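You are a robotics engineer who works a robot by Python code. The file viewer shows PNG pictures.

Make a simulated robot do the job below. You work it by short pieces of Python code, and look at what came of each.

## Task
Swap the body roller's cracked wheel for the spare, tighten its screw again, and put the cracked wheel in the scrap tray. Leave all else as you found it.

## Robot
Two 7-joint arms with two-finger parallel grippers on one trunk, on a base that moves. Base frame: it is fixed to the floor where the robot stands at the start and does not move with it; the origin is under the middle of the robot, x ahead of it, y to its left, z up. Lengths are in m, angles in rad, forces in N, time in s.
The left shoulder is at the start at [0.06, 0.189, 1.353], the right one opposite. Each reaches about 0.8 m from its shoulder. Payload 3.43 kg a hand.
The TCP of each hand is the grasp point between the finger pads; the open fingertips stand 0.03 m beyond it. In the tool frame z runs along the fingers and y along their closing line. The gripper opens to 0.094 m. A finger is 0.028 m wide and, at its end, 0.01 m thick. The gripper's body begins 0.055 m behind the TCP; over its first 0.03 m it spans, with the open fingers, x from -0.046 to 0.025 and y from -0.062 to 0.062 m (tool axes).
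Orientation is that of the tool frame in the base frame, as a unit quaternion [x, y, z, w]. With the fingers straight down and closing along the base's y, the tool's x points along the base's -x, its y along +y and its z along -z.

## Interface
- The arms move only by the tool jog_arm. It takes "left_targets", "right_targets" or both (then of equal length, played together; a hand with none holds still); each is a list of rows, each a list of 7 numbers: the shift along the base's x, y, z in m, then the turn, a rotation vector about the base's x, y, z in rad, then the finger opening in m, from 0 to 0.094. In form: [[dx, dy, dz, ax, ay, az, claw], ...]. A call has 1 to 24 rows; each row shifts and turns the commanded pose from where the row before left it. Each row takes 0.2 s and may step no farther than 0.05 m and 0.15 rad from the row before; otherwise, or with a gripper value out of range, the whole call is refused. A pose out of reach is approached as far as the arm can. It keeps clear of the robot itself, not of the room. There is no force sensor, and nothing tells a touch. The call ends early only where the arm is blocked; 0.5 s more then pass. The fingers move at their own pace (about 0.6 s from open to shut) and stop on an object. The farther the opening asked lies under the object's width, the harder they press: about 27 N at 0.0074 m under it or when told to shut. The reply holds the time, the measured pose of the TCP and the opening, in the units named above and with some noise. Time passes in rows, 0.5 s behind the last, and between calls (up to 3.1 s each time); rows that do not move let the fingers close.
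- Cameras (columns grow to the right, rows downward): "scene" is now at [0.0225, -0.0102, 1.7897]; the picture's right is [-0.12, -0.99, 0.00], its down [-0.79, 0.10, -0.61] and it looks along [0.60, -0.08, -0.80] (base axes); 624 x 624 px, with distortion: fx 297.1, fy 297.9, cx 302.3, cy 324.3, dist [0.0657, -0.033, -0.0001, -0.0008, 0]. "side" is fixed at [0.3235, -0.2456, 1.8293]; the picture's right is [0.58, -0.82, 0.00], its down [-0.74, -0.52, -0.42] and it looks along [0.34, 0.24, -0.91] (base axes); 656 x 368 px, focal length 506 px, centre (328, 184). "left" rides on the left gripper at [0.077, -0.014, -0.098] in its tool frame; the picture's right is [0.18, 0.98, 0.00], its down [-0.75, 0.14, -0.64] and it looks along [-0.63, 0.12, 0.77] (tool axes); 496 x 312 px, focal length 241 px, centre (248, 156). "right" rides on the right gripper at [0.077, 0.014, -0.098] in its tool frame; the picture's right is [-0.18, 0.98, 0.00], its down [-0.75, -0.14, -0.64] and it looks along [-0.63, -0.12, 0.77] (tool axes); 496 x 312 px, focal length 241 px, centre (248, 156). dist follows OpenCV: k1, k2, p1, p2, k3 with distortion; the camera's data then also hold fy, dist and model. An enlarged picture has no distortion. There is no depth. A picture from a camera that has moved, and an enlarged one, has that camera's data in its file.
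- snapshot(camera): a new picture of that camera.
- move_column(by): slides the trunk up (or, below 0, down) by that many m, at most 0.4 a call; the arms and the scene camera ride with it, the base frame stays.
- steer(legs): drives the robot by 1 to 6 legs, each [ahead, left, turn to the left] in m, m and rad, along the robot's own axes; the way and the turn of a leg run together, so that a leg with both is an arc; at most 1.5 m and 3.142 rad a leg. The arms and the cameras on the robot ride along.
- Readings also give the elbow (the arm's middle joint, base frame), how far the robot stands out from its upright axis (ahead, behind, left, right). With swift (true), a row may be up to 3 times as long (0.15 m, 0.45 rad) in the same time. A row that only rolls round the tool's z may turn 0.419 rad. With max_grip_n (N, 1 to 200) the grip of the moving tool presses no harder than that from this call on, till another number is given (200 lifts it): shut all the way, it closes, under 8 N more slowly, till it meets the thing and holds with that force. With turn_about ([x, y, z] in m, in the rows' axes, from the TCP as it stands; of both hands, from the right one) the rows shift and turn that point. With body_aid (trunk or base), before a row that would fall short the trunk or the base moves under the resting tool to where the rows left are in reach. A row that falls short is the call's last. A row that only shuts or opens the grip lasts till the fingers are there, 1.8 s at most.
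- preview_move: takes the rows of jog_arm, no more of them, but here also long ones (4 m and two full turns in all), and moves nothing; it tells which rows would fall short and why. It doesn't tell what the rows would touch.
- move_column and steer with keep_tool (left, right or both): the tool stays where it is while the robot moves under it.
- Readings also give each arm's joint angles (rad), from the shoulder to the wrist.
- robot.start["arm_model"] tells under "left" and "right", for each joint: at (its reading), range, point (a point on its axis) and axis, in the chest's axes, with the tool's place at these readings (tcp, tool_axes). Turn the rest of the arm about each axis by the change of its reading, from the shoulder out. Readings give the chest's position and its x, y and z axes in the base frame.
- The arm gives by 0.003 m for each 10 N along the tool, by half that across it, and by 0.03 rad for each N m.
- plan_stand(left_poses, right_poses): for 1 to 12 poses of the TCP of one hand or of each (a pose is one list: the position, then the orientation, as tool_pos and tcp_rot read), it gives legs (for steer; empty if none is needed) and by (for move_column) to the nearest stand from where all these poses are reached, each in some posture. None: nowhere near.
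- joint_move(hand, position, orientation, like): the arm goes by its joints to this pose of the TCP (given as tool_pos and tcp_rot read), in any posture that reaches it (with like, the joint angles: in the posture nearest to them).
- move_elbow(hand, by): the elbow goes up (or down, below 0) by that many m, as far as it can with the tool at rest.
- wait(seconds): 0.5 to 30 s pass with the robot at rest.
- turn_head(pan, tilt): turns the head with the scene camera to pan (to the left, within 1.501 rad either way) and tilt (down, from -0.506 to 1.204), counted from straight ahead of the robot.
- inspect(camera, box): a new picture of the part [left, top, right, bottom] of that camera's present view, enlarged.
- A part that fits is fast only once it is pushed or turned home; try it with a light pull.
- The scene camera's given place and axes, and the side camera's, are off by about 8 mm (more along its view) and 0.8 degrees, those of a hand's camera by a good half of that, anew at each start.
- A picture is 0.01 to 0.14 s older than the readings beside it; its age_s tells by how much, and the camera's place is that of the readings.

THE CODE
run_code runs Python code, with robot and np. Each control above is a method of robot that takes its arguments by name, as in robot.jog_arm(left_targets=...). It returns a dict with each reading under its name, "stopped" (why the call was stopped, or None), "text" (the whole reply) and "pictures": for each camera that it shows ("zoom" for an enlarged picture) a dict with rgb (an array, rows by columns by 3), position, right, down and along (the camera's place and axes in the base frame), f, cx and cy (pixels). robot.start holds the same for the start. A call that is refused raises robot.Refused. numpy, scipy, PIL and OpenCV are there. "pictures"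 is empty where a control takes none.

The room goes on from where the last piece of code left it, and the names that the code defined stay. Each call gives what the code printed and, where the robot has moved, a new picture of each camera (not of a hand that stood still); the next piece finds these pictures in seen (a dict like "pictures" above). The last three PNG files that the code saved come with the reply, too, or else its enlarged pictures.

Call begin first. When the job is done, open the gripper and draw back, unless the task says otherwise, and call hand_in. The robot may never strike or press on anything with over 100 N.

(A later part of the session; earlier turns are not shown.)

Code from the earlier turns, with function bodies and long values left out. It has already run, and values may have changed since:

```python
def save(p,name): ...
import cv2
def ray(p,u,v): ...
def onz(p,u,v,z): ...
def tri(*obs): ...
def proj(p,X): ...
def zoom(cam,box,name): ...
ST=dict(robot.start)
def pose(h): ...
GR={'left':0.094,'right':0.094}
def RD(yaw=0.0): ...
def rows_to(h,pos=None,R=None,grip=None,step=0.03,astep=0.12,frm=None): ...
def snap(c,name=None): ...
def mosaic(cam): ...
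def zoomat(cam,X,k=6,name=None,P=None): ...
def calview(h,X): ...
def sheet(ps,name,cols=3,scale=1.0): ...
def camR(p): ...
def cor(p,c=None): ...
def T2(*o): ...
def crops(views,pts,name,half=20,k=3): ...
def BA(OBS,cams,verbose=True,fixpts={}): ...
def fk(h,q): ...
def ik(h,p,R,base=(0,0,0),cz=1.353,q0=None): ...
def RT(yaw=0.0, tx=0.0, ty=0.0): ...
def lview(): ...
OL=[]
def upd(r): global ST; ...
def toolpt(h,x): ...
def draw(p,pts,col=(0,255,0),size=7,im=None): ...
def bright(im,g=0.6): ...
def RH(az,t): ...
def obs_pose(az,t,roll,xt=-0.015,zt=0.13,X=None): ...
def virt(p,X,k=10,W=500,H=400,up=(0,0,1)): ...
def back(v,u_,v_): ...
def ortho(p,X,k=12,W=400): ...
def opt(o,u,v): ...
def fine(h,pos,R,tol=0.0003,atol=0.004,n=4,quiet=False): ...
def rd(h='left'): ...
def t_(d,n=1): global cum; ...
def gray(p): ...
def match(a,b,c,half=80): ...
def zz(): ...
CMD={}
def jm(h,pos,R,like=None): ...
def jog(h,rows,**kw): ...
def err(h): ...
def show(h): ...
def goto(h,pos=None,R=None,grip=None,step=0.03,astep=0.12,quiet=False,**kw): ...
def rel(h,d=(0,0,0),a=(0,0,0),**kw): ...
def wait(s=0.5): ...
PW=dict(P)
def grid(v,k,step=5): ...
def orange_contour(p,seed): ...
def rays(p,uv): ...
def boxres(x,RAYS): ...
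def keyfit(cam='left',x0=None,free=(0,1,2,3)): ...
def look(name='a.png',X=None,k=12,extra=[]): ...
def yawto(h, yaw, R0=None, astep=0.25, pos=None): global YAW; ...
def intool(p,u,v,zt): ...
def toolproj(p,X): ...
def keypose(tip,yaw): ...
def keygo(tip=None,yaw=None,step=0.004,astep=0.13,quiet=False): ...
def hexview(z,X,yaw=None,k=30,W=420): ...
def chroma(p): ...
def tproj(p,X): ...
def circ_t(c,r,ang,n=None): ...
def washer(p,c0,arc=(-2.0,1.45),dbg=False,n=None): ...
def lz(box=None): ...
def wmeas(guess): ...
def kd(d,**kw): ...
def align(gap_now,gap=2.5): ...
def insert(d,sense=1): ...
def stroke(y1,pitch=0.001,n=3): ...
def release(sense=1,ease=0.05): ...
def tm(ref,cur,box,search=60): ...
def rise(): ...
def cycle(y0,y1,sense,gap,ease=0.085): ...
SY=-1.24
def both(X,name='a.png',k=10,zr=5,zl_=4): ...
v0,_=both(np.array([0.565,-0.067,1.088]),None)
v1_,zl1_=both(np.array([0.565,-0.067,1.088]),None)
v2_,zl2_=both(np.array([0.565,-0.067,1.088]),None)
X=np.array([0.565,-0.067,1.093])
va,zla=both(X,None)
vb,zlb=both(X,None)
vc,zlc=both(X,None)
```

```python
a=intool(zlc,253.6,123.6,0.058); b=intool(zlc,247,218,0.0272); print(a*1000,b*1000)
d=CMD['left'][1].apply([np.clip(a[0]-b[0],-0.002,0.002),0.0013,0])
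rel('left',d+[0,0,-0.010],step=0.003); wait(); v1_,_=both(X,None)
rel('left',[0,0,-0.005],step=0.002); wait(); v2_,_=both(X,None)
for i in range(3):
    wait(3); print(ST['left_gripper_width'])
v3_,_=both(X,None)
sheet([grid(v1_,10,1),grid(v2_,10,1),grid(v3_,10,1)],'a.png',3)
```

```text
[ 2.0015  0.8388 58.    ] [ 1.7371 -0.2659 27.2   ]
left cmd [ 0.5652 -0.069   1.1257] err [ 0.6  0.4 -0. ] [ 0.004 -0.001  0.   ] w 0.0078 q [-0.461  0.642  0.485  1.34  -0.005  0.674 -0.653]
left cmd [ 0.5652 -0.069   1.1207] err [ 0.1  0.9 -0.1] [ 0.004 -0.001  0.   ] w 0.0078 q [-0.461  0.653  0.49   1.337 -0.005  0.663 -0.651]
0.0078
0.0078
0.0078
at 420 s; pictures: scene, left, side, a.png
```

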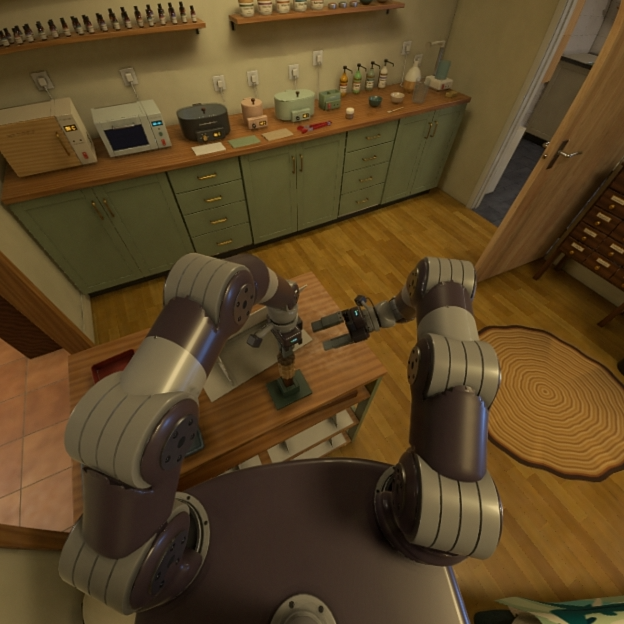

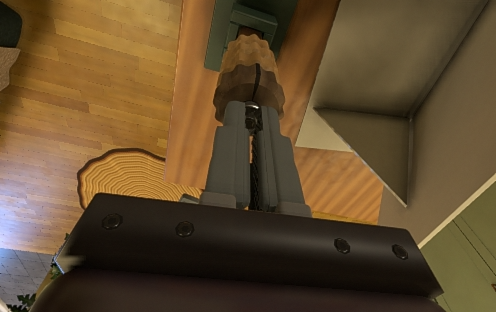

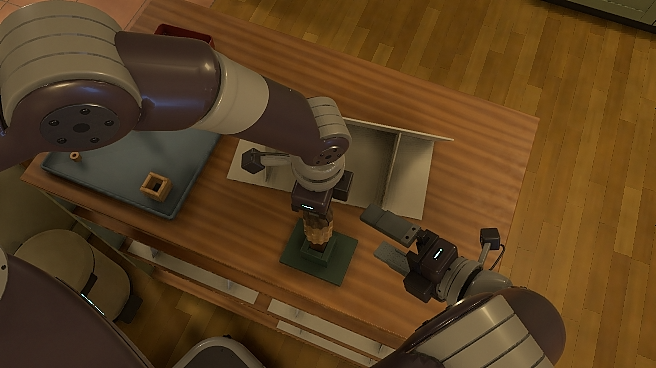

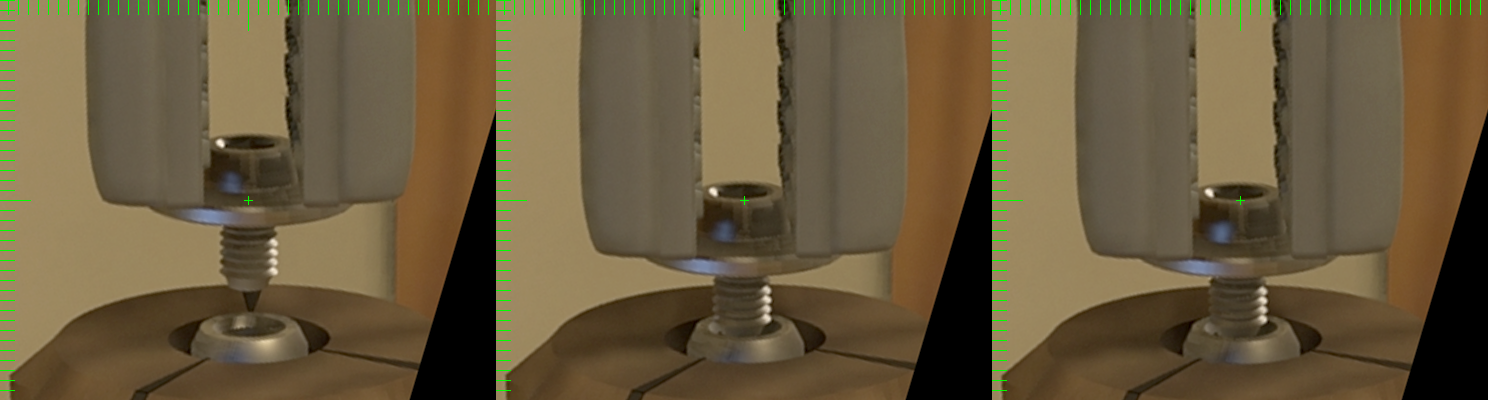

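```python
SPUT=(CMD['left'][0].copy(),CMD['left'][1]); ZSCREW=zlc
rel('left',[0,0,0.022],step=0.003,quiet=True)
goto('left',[0.505,0.03,1.145],step=0.012,quiet=True); goto('left',[0.485,0.22,1.12],step=0.012); goto('left',[0.45,0.40,1.02],step=0.012,quiet=True)
SLV=PW['slv'].copy(); R=CMD['left'][1]
goto('left',SLV-R.apply([0.0017,0,0.074]),step=0.01); wait()
def overlay(zl,circs,g=0.6):
    im=bright(zl['rgb'],g).copy()
    for c,r in circs:
        for u,v in tproj(zl,circ_t(c,r,np.linspace(0,6.28,30),n=[0,0,1])): cv2.circle(im,(int(round(u)),int(round(v))),1,(0,255,0),-1)
    return im
zl=lz([200,70,304,135]); s1=zoomat('side',SLV+[0,0,0.015],6)
sheet([overlay(zl,[([0.0017,0,0.074],0.01),([0.0017,0,0.074],0.0045)]),s1],'a.png',2,1.3)
```

```text
left cmd [0.485 0.22  1.12 ] err [-1.6  1.5  1.2] [0.003 0.    0.   ] w 0.0078 q [ 0.262  0.227  0.737  1.883 -0.007  0.293 -1.374]
left cmd [0.4293 0.4767 0.9446] err [-0.1  2.7 -0.7] [0.003 0.    0.   ] w 0.0077 q [ 1.016  0.953  0.688  1.265  0.     0.232 -2.133]
at 436 s; pictures: scene, left, side, a.png
```

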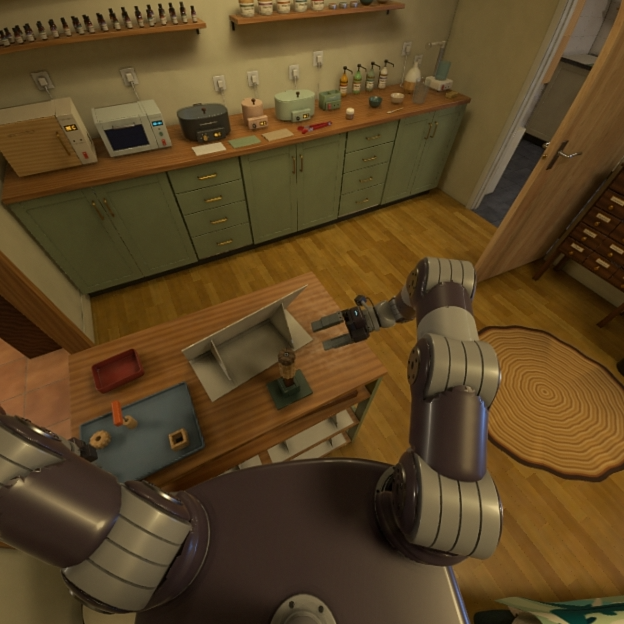

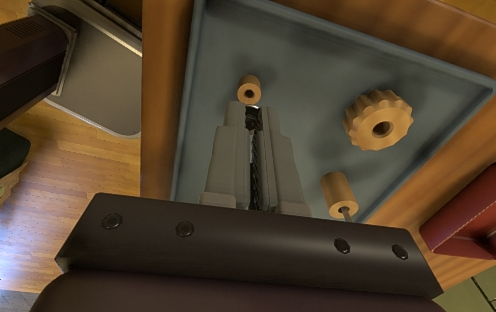

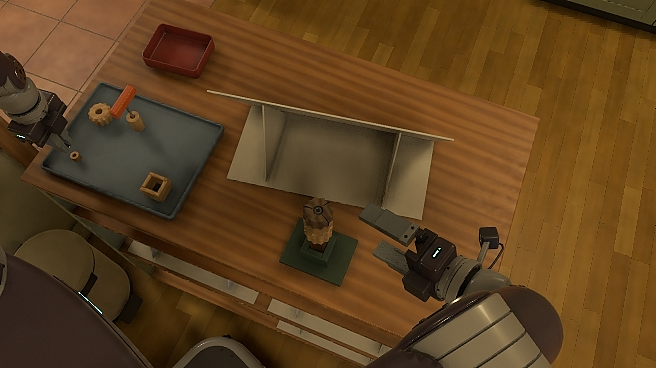

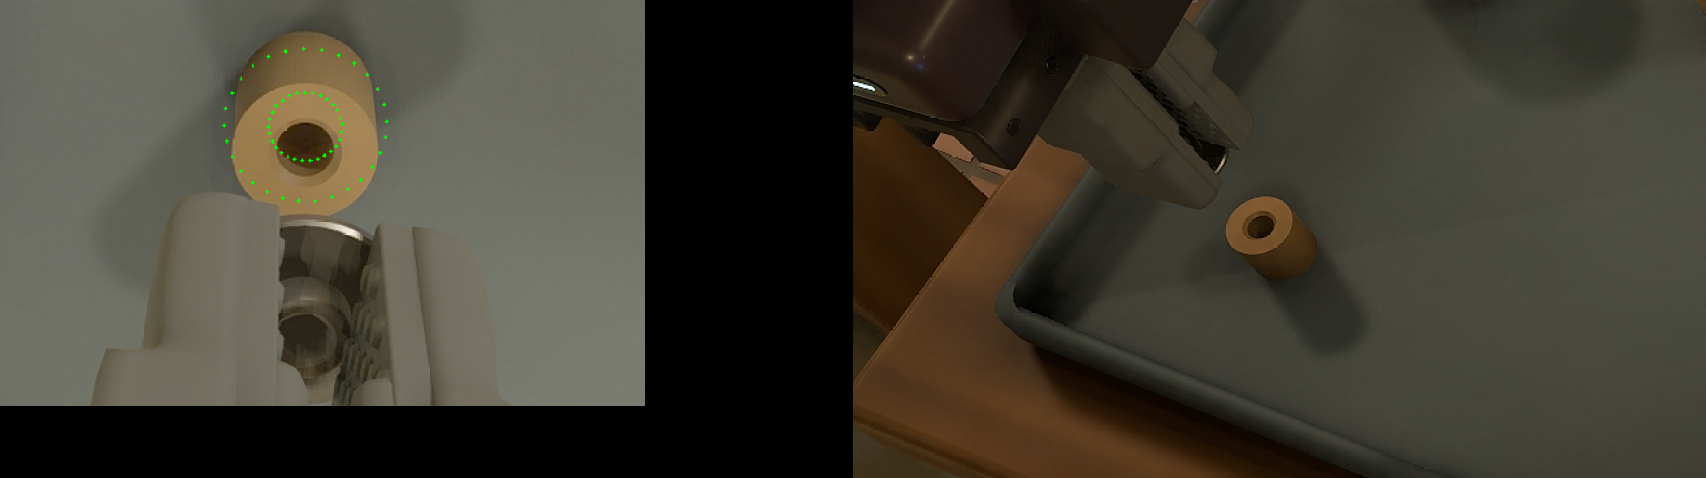

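```python
print(tri((cor(zl),305/1.3,150/1.3),*[(cor(o[1]),*o[2]) for o in OL if o[0]=='slv']))
x=intool(zl,305/1.3,150/1.3,0.073); print(x*1000)
R=CMD['left'][1]; rel('left',R.apply([x[0]-0.0017,x[1]+0.0002,0.012]),step=0.004); wait()
zl=lz([200,70,304,135])
sheet([overlay(zl,[([0.0017,-0.0002,0.061],0.009),([0.0017,-0.0002,0.061],0.0045)])],'a.png',1,2)
```

```text
(array([0.4289, 0.4785, 0.8706]), [0.00086288350434756, 0.0005986796976038426, 0.0012464834353854322, 0.00022456000559203788])
[-0.8567  0.5261 73.    ]
left cmd [0.4308 0.4745 0.9326] err [ 0.3  3.  -2. ] [0.003 0.    0.   ] w 0.0077 q [ 1.009  0.998  0.684  1.232 -0.003  0.225 -2.122]
at 438 s; pictures: scene, left, side, a.png
```

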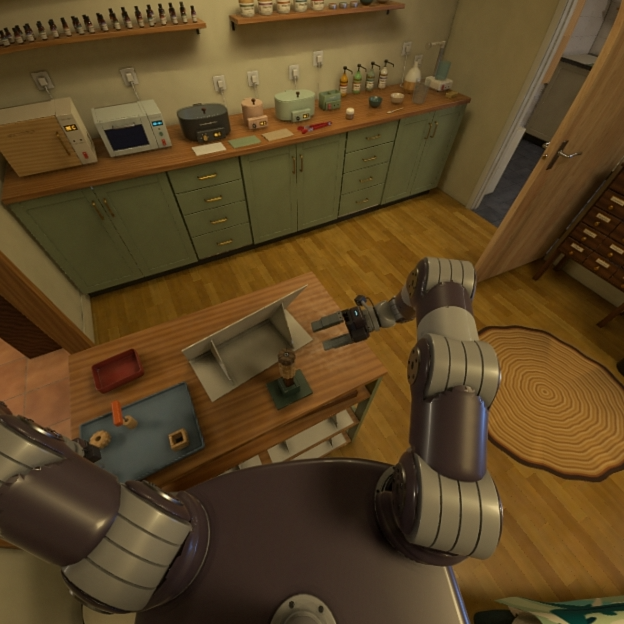

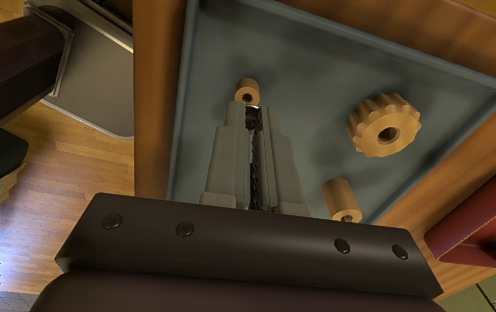

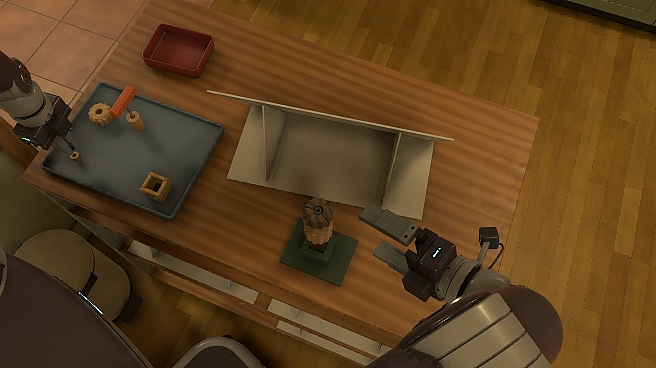

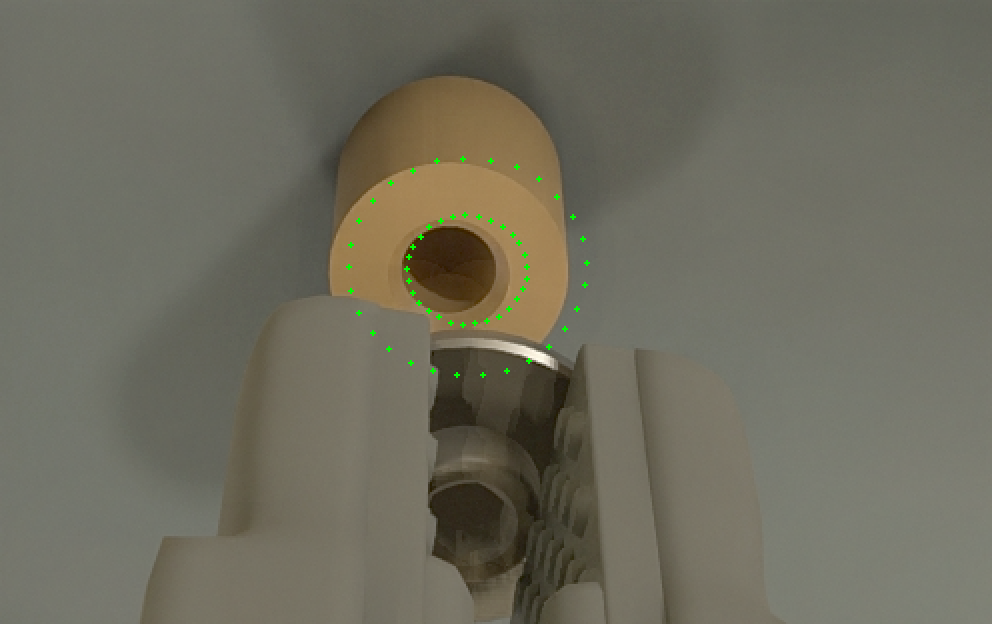

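```python
R=CMD['left'][1]; rel('left',R.apply([-0.0002,-0.0012,0.014]),step=0.003); wait(); za_=lz([200,70,304,135])
rel('left',[0,0,-0.008],step=0.002); wait(); zb_=lz([200,70,304,135])
rel('left',[0,0,-0.0045],step=0.0015); wait(); zc_=lz([200,70,304,135]); s1=zoomat('side',SLV+[0,0,0.005],6)
sheet([overlay(z,[([0.0017,-0.0002,zt+0.019],0.009)]) for z,zt in ((za_,0.047),(zb_,0.039),(zc_,0.0345))],'a.png',3); sheet([s1],'b.png',1,1.5)
```

```text
left cmd [0.4297 0.474  0.9186] err [ 0.5  2.5 -0.3] [0.003 0.    0.   ] w 0.0077 q [ 1.011  1.04   0.681  1.203 -0.002  0.215 -2.126]
left cmd [0.4297 0.474  0.9106] err [ 0.7  1.2 -1.6] [0.003 0.    0.   ] w 0.0077 q [ 1.009  1.068  0.677  1.183 -0.003  0.209 -2.122]
left cmd [0.4297 0.474  0.9061] err [-0.3  2.4 -1.5] [0.003 0.    0.   ] w 0.0077 q [ 1.011  1.084  0.675  1.171 -0.003  0.208 -2.124]
at 443 s; pictures: scene, left, side, a.png, b.png
```

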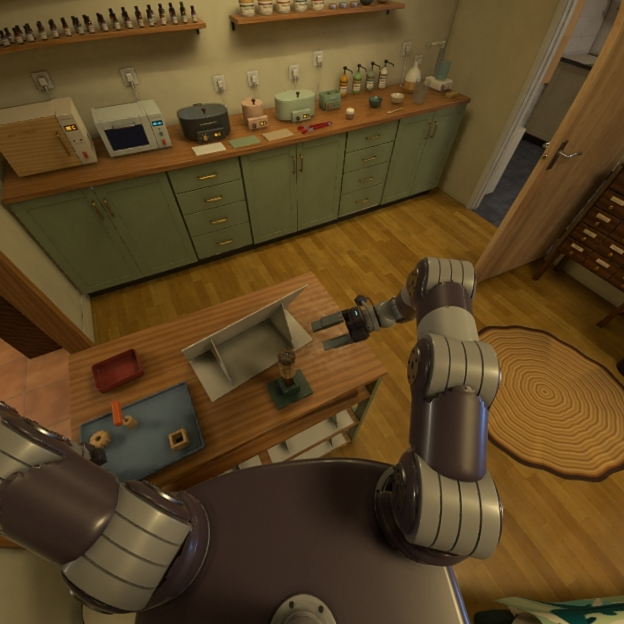

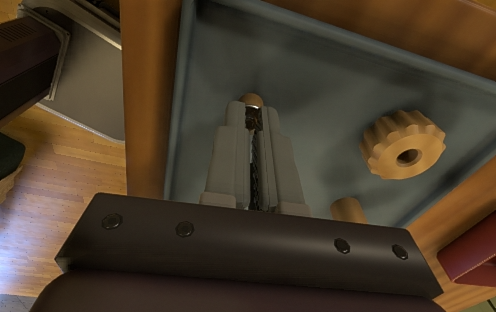

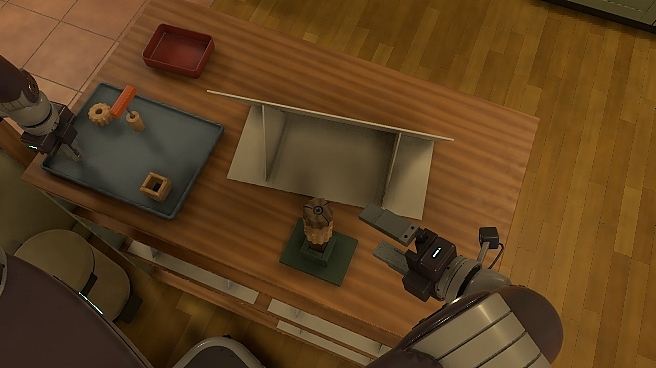

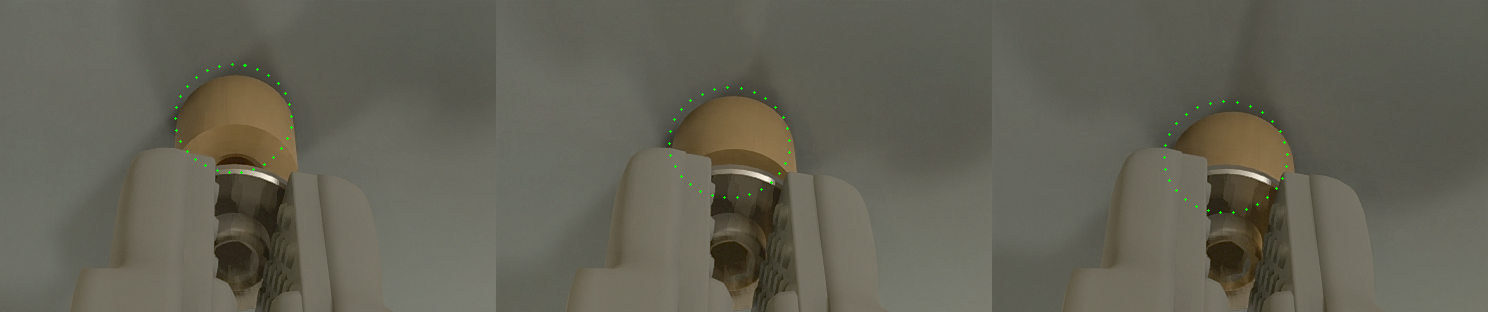

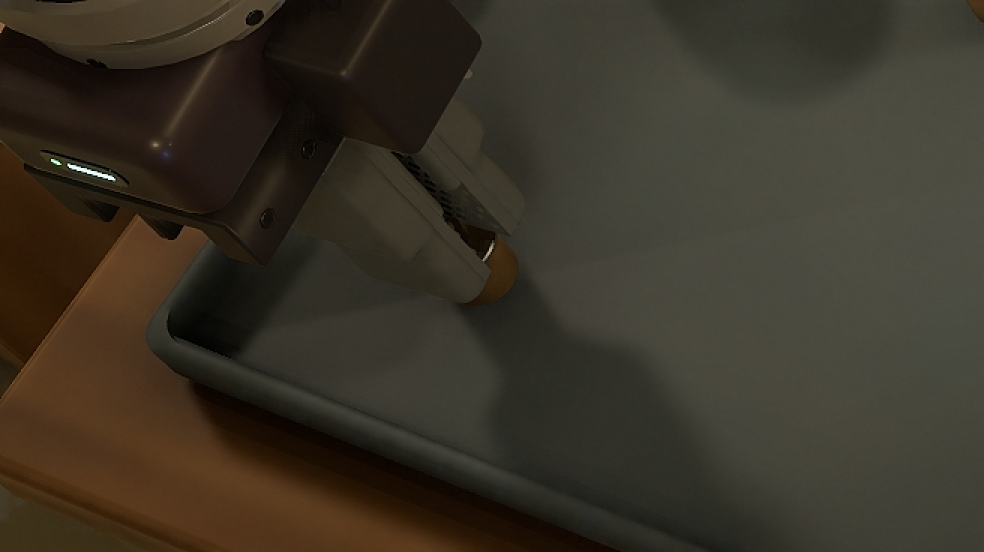

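```python
jog('left',[[0,0,0,0,0,0,0.02]]); wait(); SPARK=(CMD['left'][0].copy(),CMD['left'][1]); za_=lz([200,70,304,135])
rel('left',[0,0,0.012],step=0.003,quiet=True); rel('left',[0,0,0.04],grip=0.07,step=0.01); wait()
zb_=zoomat('left',SLV,5); s1=zoomat('side',SLV+[0,0,0.005],6)
sheet([bright(za_['rgb']),bright(zb_['rgb']),s1],'a.png',3)
```

```text
left cmd [0.4297 0.474  0.9581] err [ 0.1  1.7 -1.6] [ 0.    -0.    -0.001] w 0.0704 q [ 1.007  0.906  0.693  1.302 -0.009  0.239 -2.117]
at 447 s; pictures: scene, left, side, a.png
```

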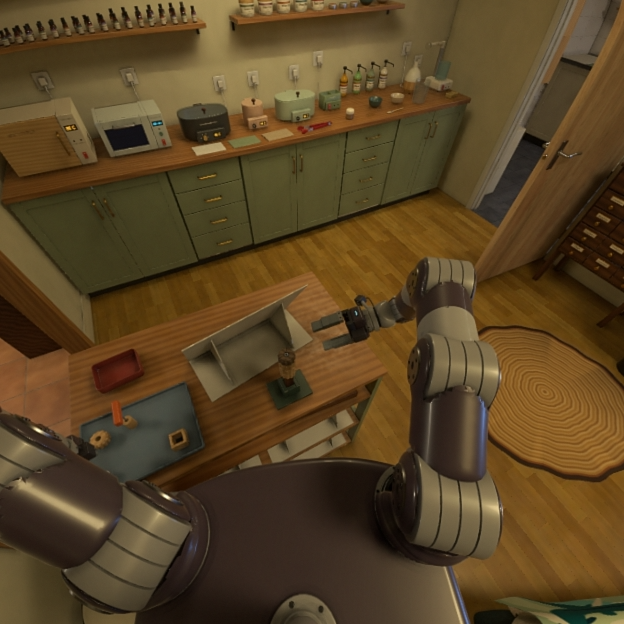

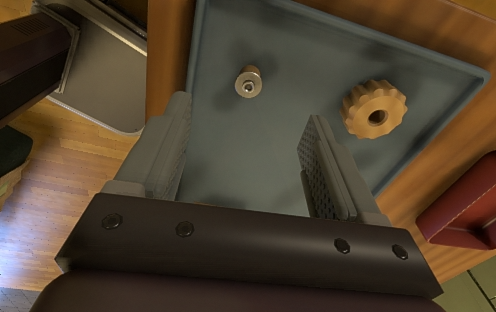

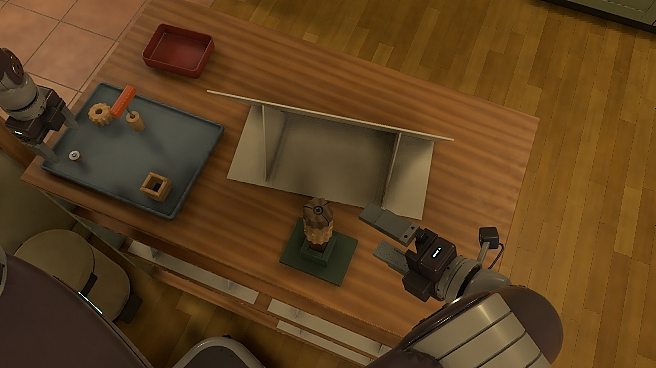

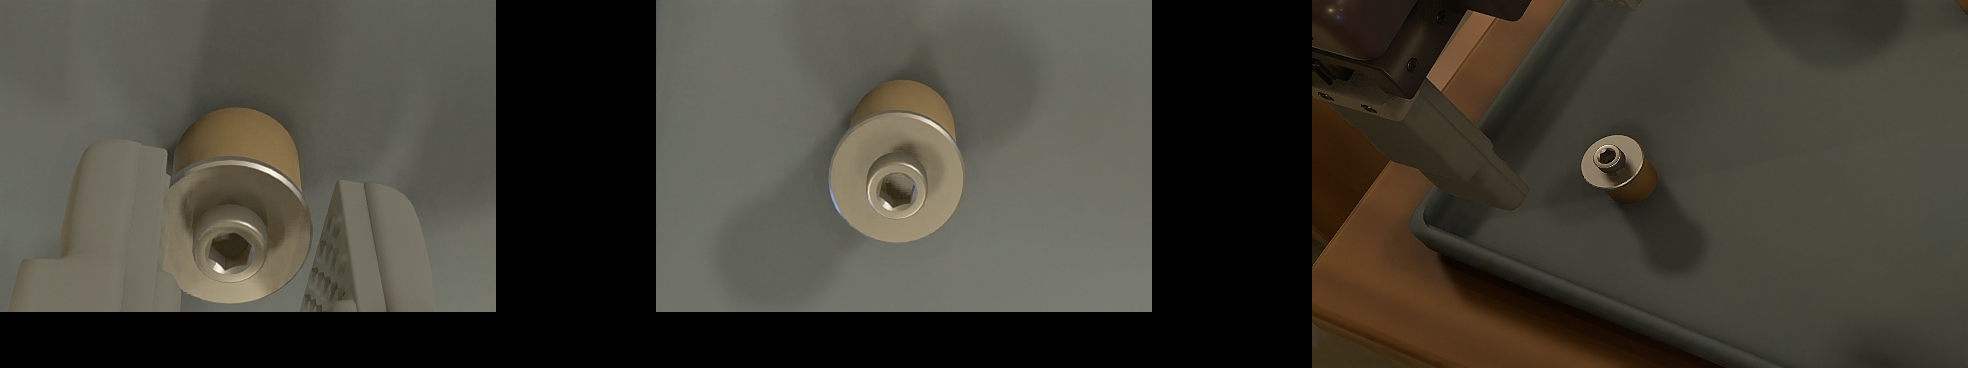

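```python
goto('left',[0.44,0.42,1.05],quiet=True); goto('left',[0.46,0.22,1.15],quiet=True); goto('left',[0.49,0.05,1.15],quiet=True); goto('left',[0.5655,-0.0675,1.14],quiet=True)
jm('left',[0.5655,-0.0675,1.125],RD(SY)); wait(); show('left')
X=np.array([0.565,-0.067,1.06]); v=virt(zoomat('right',X,2.5),X,6,560,620); zl=zoomat('left',X,3)
sheet([grid(v,6,5),overlay(zl,[([0,0,0.0485],0.025),([0,0,0.046],0.005)])],'a.png',2,1.2)
```

```text
left cmd [ 0.5655 -0.0675  1.125 ] err [ 0.2 -1.  -0.4] [ 0.002  0.003 -0.001] w 0.0704 q [-0.459  0.653  0.475  1.344 -0.002  0.672 -0.656]
at 456 s; pictures: scene, left, side, a.png
```

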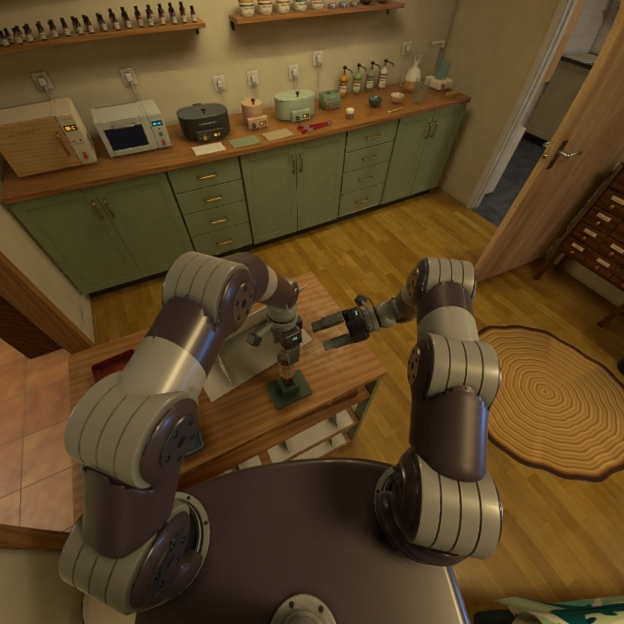

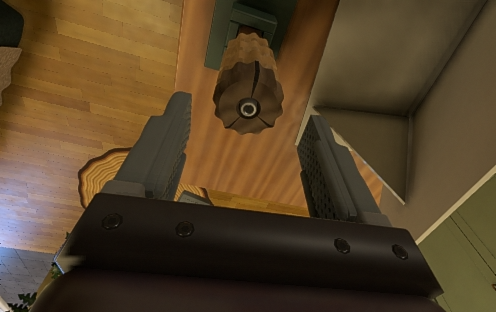

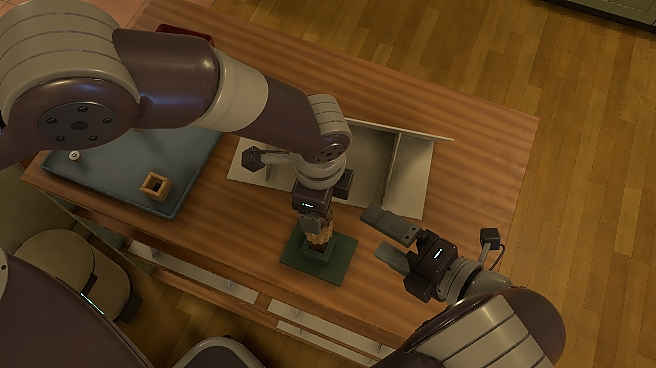

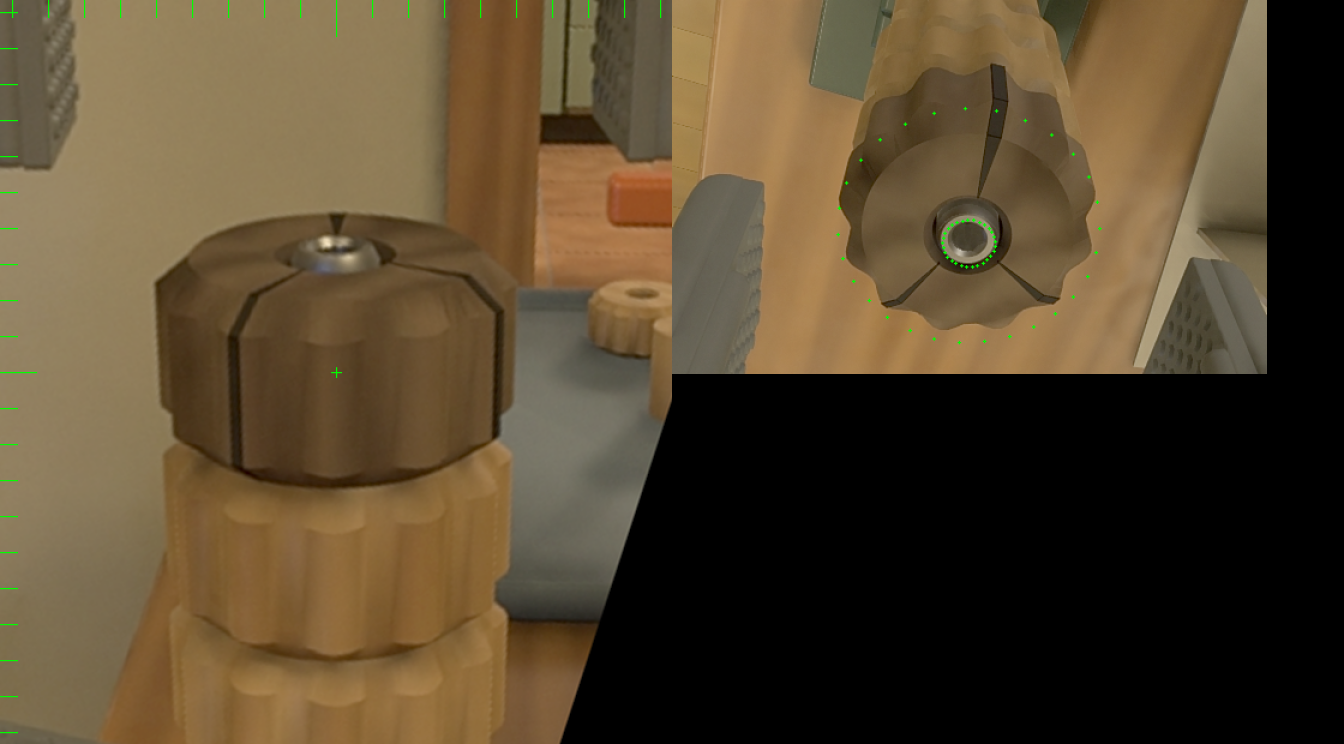

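```python
rel('left',CMD['left'][1].apply([0.0006,0,0])+[0,0,-0.0395],step=0.008); wait()
jog('left',[[0,0,0,0,0,0,0.056]]); jog('left',[[0,0,0,0,0,0,0.0]],max_grip_n=14); wait(); show('left'); WG=(CMD['left'][0].copy(),CMD['left'][1])
def sidev(X=np.array([0.565,-0.067,1.065]),k=5,zr=2.5): return virt(zoomat('right',X,zr),X,k,440,520)
v0=sidev(); ZW0=lz([190,85,314,163+0])
rel('left',[0,0,0.008],step=0.002); wait(); v1_=sidev()
sheet([grid(v0,5,5),grid(v1_,5,5),bright(ZW0['rgb'])],'a.png',3)
```

```text
left cmd [ 0.5653 -0.0669  1.0855] err [ 0.3 -1.8 -0.8] [ 0.002  0.003 -0.001] w 0.0704 q [-0.457  0.738  0.501  1.302 -0.002  0.6   -0.658]
left cmd [ 0.5653 -0.0669  1.0855] err [ 1.  -0.5  0.6] [ 0.     0.    -0.001] w 0.0491 q [-0.457  0.737  0.501  1.306  0.     0.597 -0.66 ]
left cmd [ 0.5653 -0.0669  1.0935] err [-0.  -0.1  0.5] [ 0.     0.    -0.001] w 0.0491 q [-0.457  0.716  0.499  1.318  0.     0.609 -0.66 ]
at 462 s; pictures: scene, left, side, a.png
```

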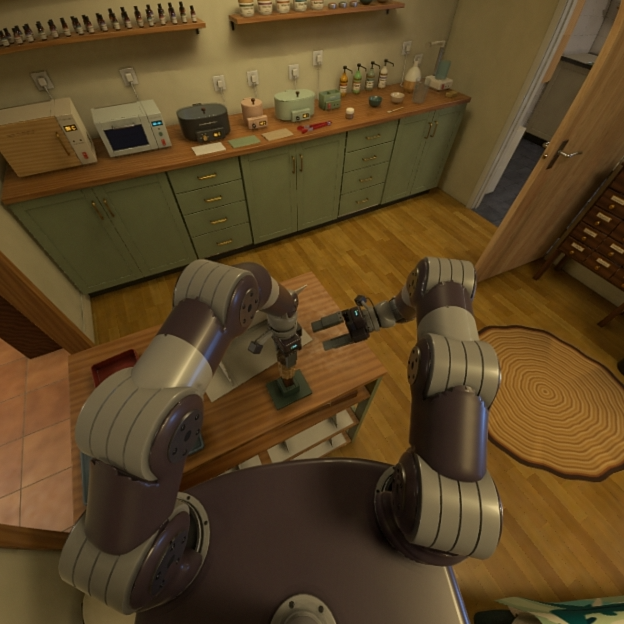

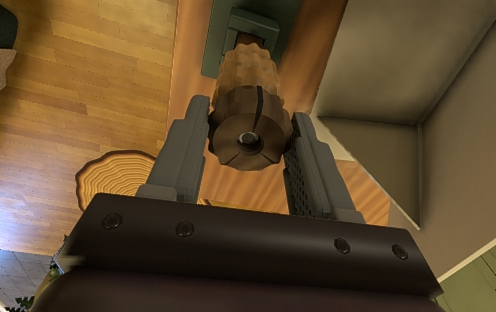

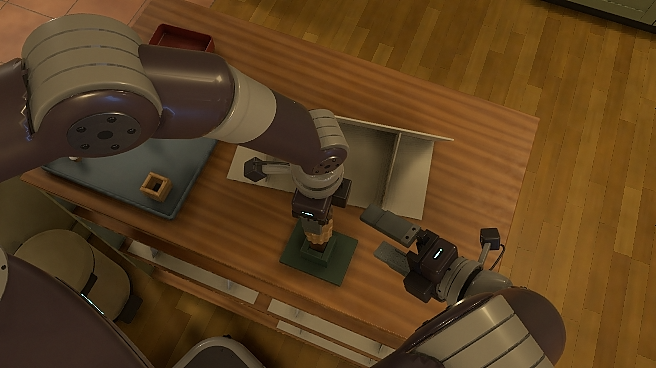

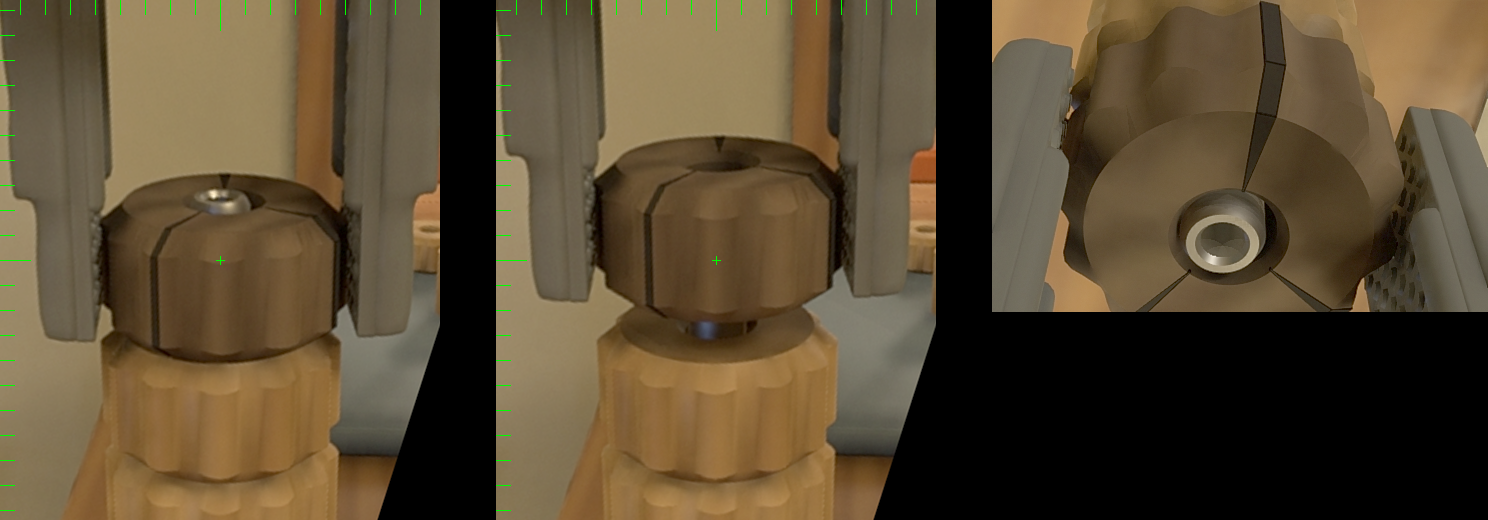

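```python
rel('left',[0,0,0.016],step=0.003,quiet=True); v0=sidev(); rel('left',[0,0,0.016],step=0.003); wait(); v1_=sidev(np.array([0.565,-0.067,1.085])); ZW1=lz([165,40,331,144])
sheet([grid(v0,5,5),grid(v1_,5,5),bright(ZW1['rgb'])],'a.png',3)
```

```text
left cmd [ 0.5653 -0.0669  1.1255] err [ 1.7 -0.2  0.5] [ 0.     0.    -0.001] w 0.0491 q [-0.457  0.649  0.476  1.346  0.     0.668 -0.661]
at 466 s; pictures: scene, left, side, a.png
```

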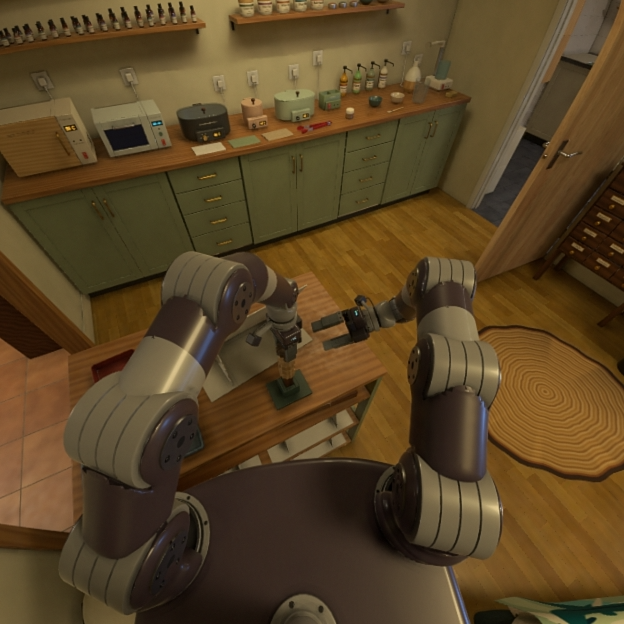

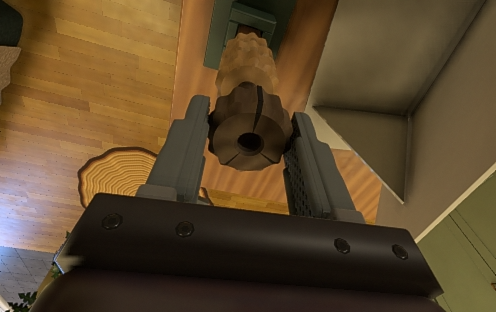

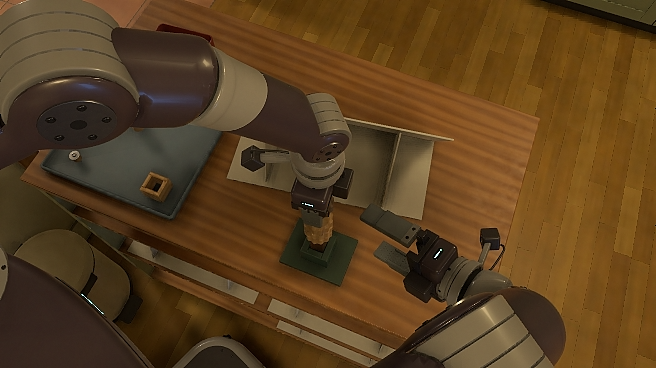

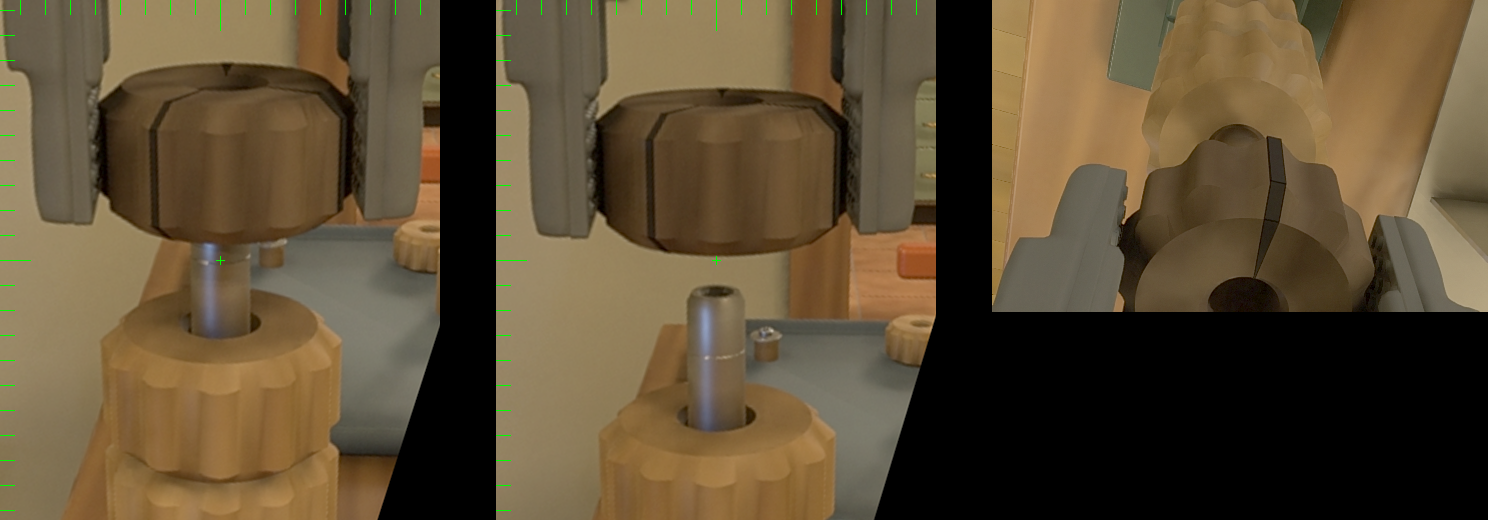

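```python
rel('left',[0,0,0.02],step=0.01,quiet=True)
goto('left',[0.49,0.04,1.145],step=0.02,quiet=True); goto('left',[0.46,0.22,1.12],step=0.02,quiet=True); goto('left',[0.45,0.387,1.03],RD(0.23),step=0.02,quiet=True)
goto('left',[0.45,0.387,0.92],step=0.012); wait(); s1=zoomat('side',[0.46,0.39,0.89],4); sheet([s1],'a.png',1,1.5)
```

```text
left cmd [0.45  0.387 0.92 ] err [-0.1  0.5  1.6] [ 0.004 -0.002 -0.002] w 0.0491 q [ 0.791  0.932  0.792  1.353 -0.023  0.061 -0.419]
at 478 s; pictures: scene, left, side, a.png
```

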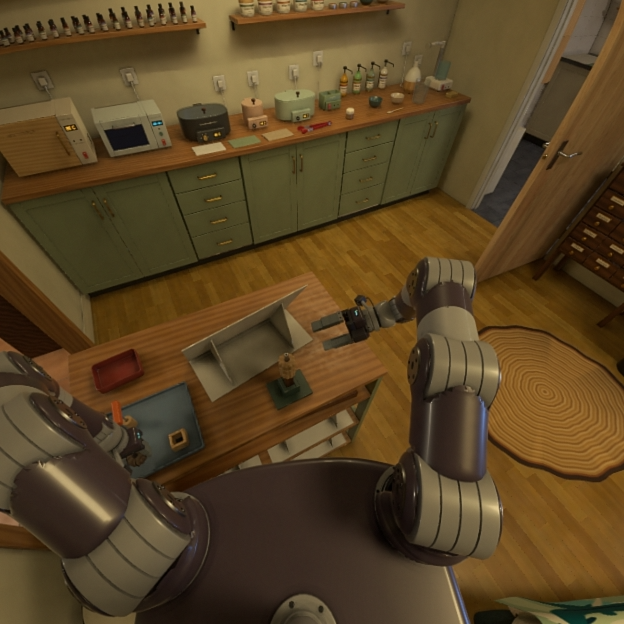

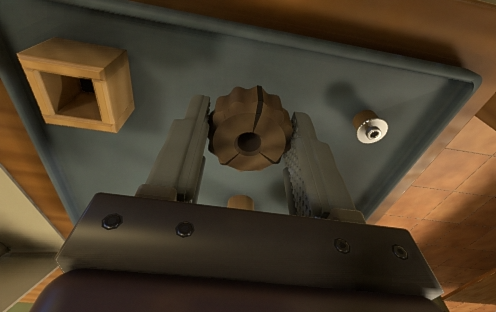

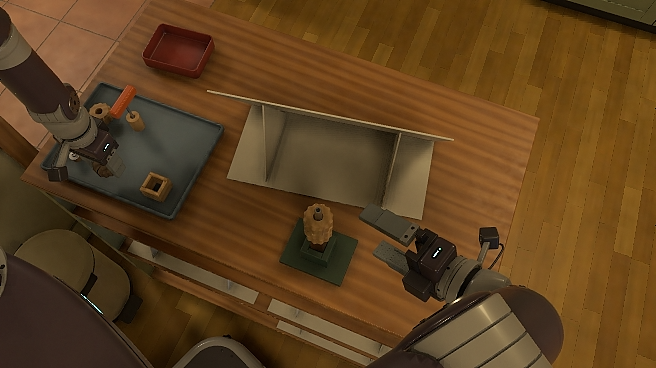

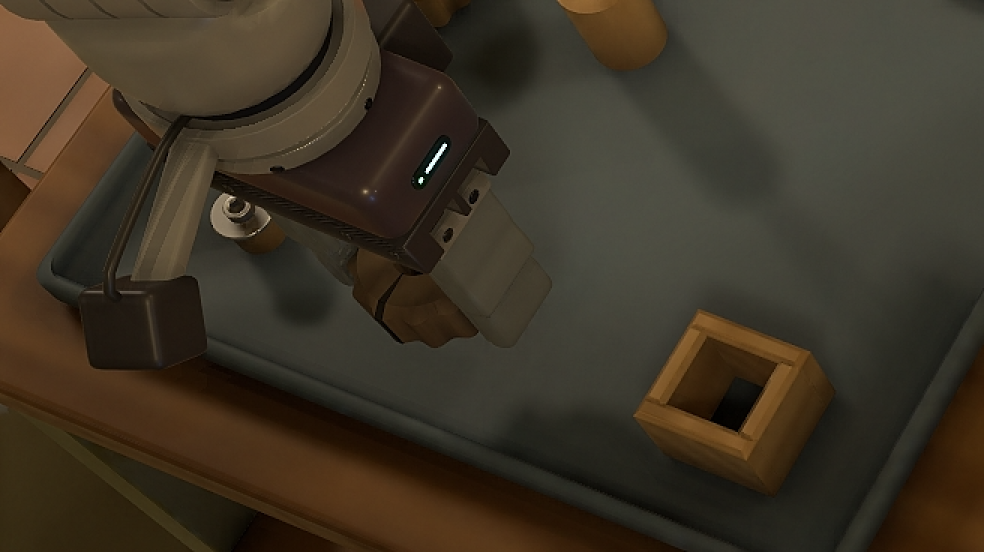

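```python
def settle(X,zmin,step=0.002,k=4):
    """lower till a fixed mark X stops moving in the left camera"""
    z0=zoomat('left',X,k); P=snap('left'); c0=np.int32(np.clip(proj(cor(z0),X),[62,62],[434,250]))
    l=P['cx']-z0['cx']*P['f']/z0['f']; t=P['cy']-z0['cy']*P['f']/z0['f']; w=496*P['f']/z0['f']; h=312*P['f']/z0['f']
    box=[int(round(l)),int(round(t)),int(round(l+w)),int(round(t+h))]; z0=lz(box)
    g=(proj(cor(z0),X+[0,0,0.001])-proj(cor(z0),X)); tot=0; cmd=0
    while CMD['left'][0][2]-step>=zmin-1e-6:
        rel('left',[0,0,-step],quiet=True); jog('left',[[0,0,0,0,0,0,GR['left']]]); cmd+=step*1000
        c,v=match(z0,lz(box),c0,60); tot=(c-c0)@g/(g@g); e=err('left')[0][2]
        print('  z',round(CMD['left'][0][2],4),'cmd',round(cmd,1),'seen',round(tot,1),'err',e,round(v,2))
        if cmd-tot>2.2 and e>1.5: return True
    return False
goto('left',[0.45,0.387,0.898],step=0.006); wait()
print(settle(np.array([0.4287,0.4783,0.875]),0.884))
```

```text
left cmd [0.45  0.387 0.898] err [-0.8 -0.4  1.1] [ 0.002 -0.002 -0.001] w 0.0491 q [ 0.792  1.012  0.784  1.288 -0.028  0.052 -0.414]
  z 0.896 cmd 2.0 seen 2.4 err 0.4 0.99
  z 0.894 cmd 4.0 seen 4.8 err 0.5 0.98
  z 0.892 cmd 6.0 seen 7.4 err 2.4 0.96
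  z 0.89 cmd 8.0 seen 9.6 err 0.0 0.94
  z 0.888 cmd 10.0 seen 11.6 err 0.2 0.92
  z 0.886 cmd 12.0 seen 12.5 err 2.4 0.92
  z 0.884 cmd 14.0 seen 12.5 err 4.4 0.92
False
at 485 s; pictures: scene, left, side, 892_zoom.png, 895_zoom.png, 898_zoom.png
```

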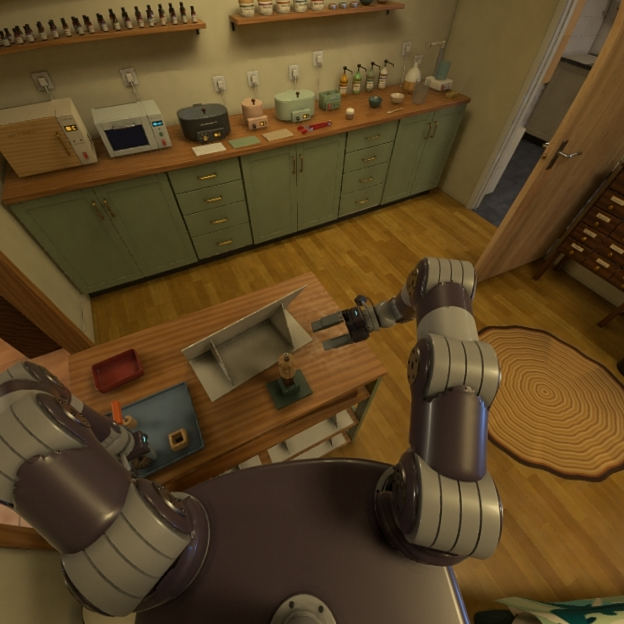

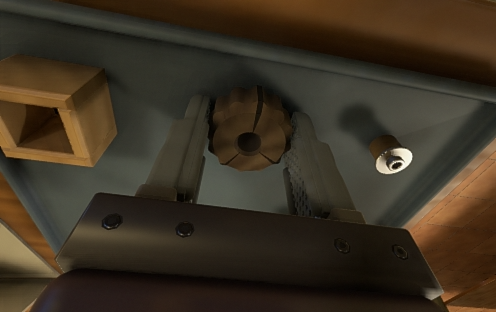

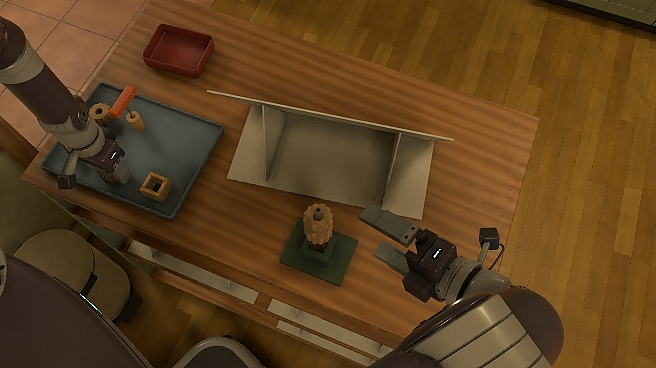

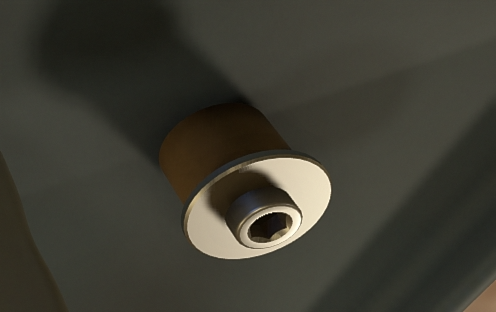

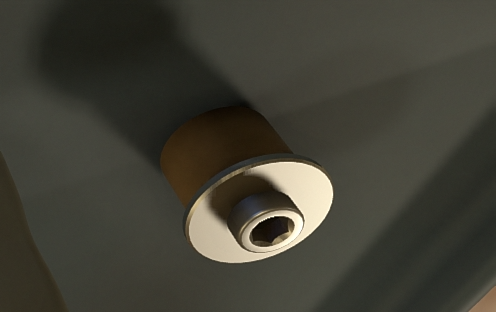

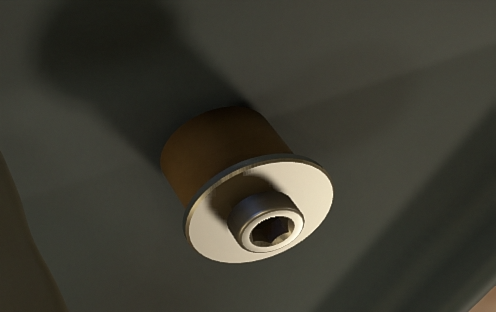

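```python
goto('left',[0.45,0.387,0.8875]); jog('left',[[0,0,0,0,0,0,0.068]]); wait(); CRK=(CMD['left'][0].copy(),CMD['left'][1])
goto('left',[0.45,0.387,1.02],step=0.015,quiet=True)
SPR=PW['spr'].copy()
goto('left',[SPR[0],SPR[1],1.02],RD(SY),quiet=True); goto('left',[SPR[0],SPR[1],0.935],step=0.012); wait()
zl=lz([165,55,331,159]); s1=zoomat('side',[0.54,0.48,0.93],4)
sheet([overlay(zl,[([0,0,0.055],0.02),([0,0,0.055],0.008)]),s1],'a.png',2,1.3)
```

```text
left cmd [0.45   0.387  0.8875] err [ 0.2 -0.5  0.9] [ 0.004 -0.002 -0.001] w 0.0491 q [ 0.791  1.054  0.778  1.257 -0.031  0.049 -0.408]
left cmd [0.5338 0.5092 0.935 ] err [-2.3  0.9  0.4] [-0.002  0.001  0.   ] w 0.0685 q [ 0.888  1.258  0.428  0.913  0.003  0.543 -2.007]
at 495 s; pictures: scene, left, side, a.png
```

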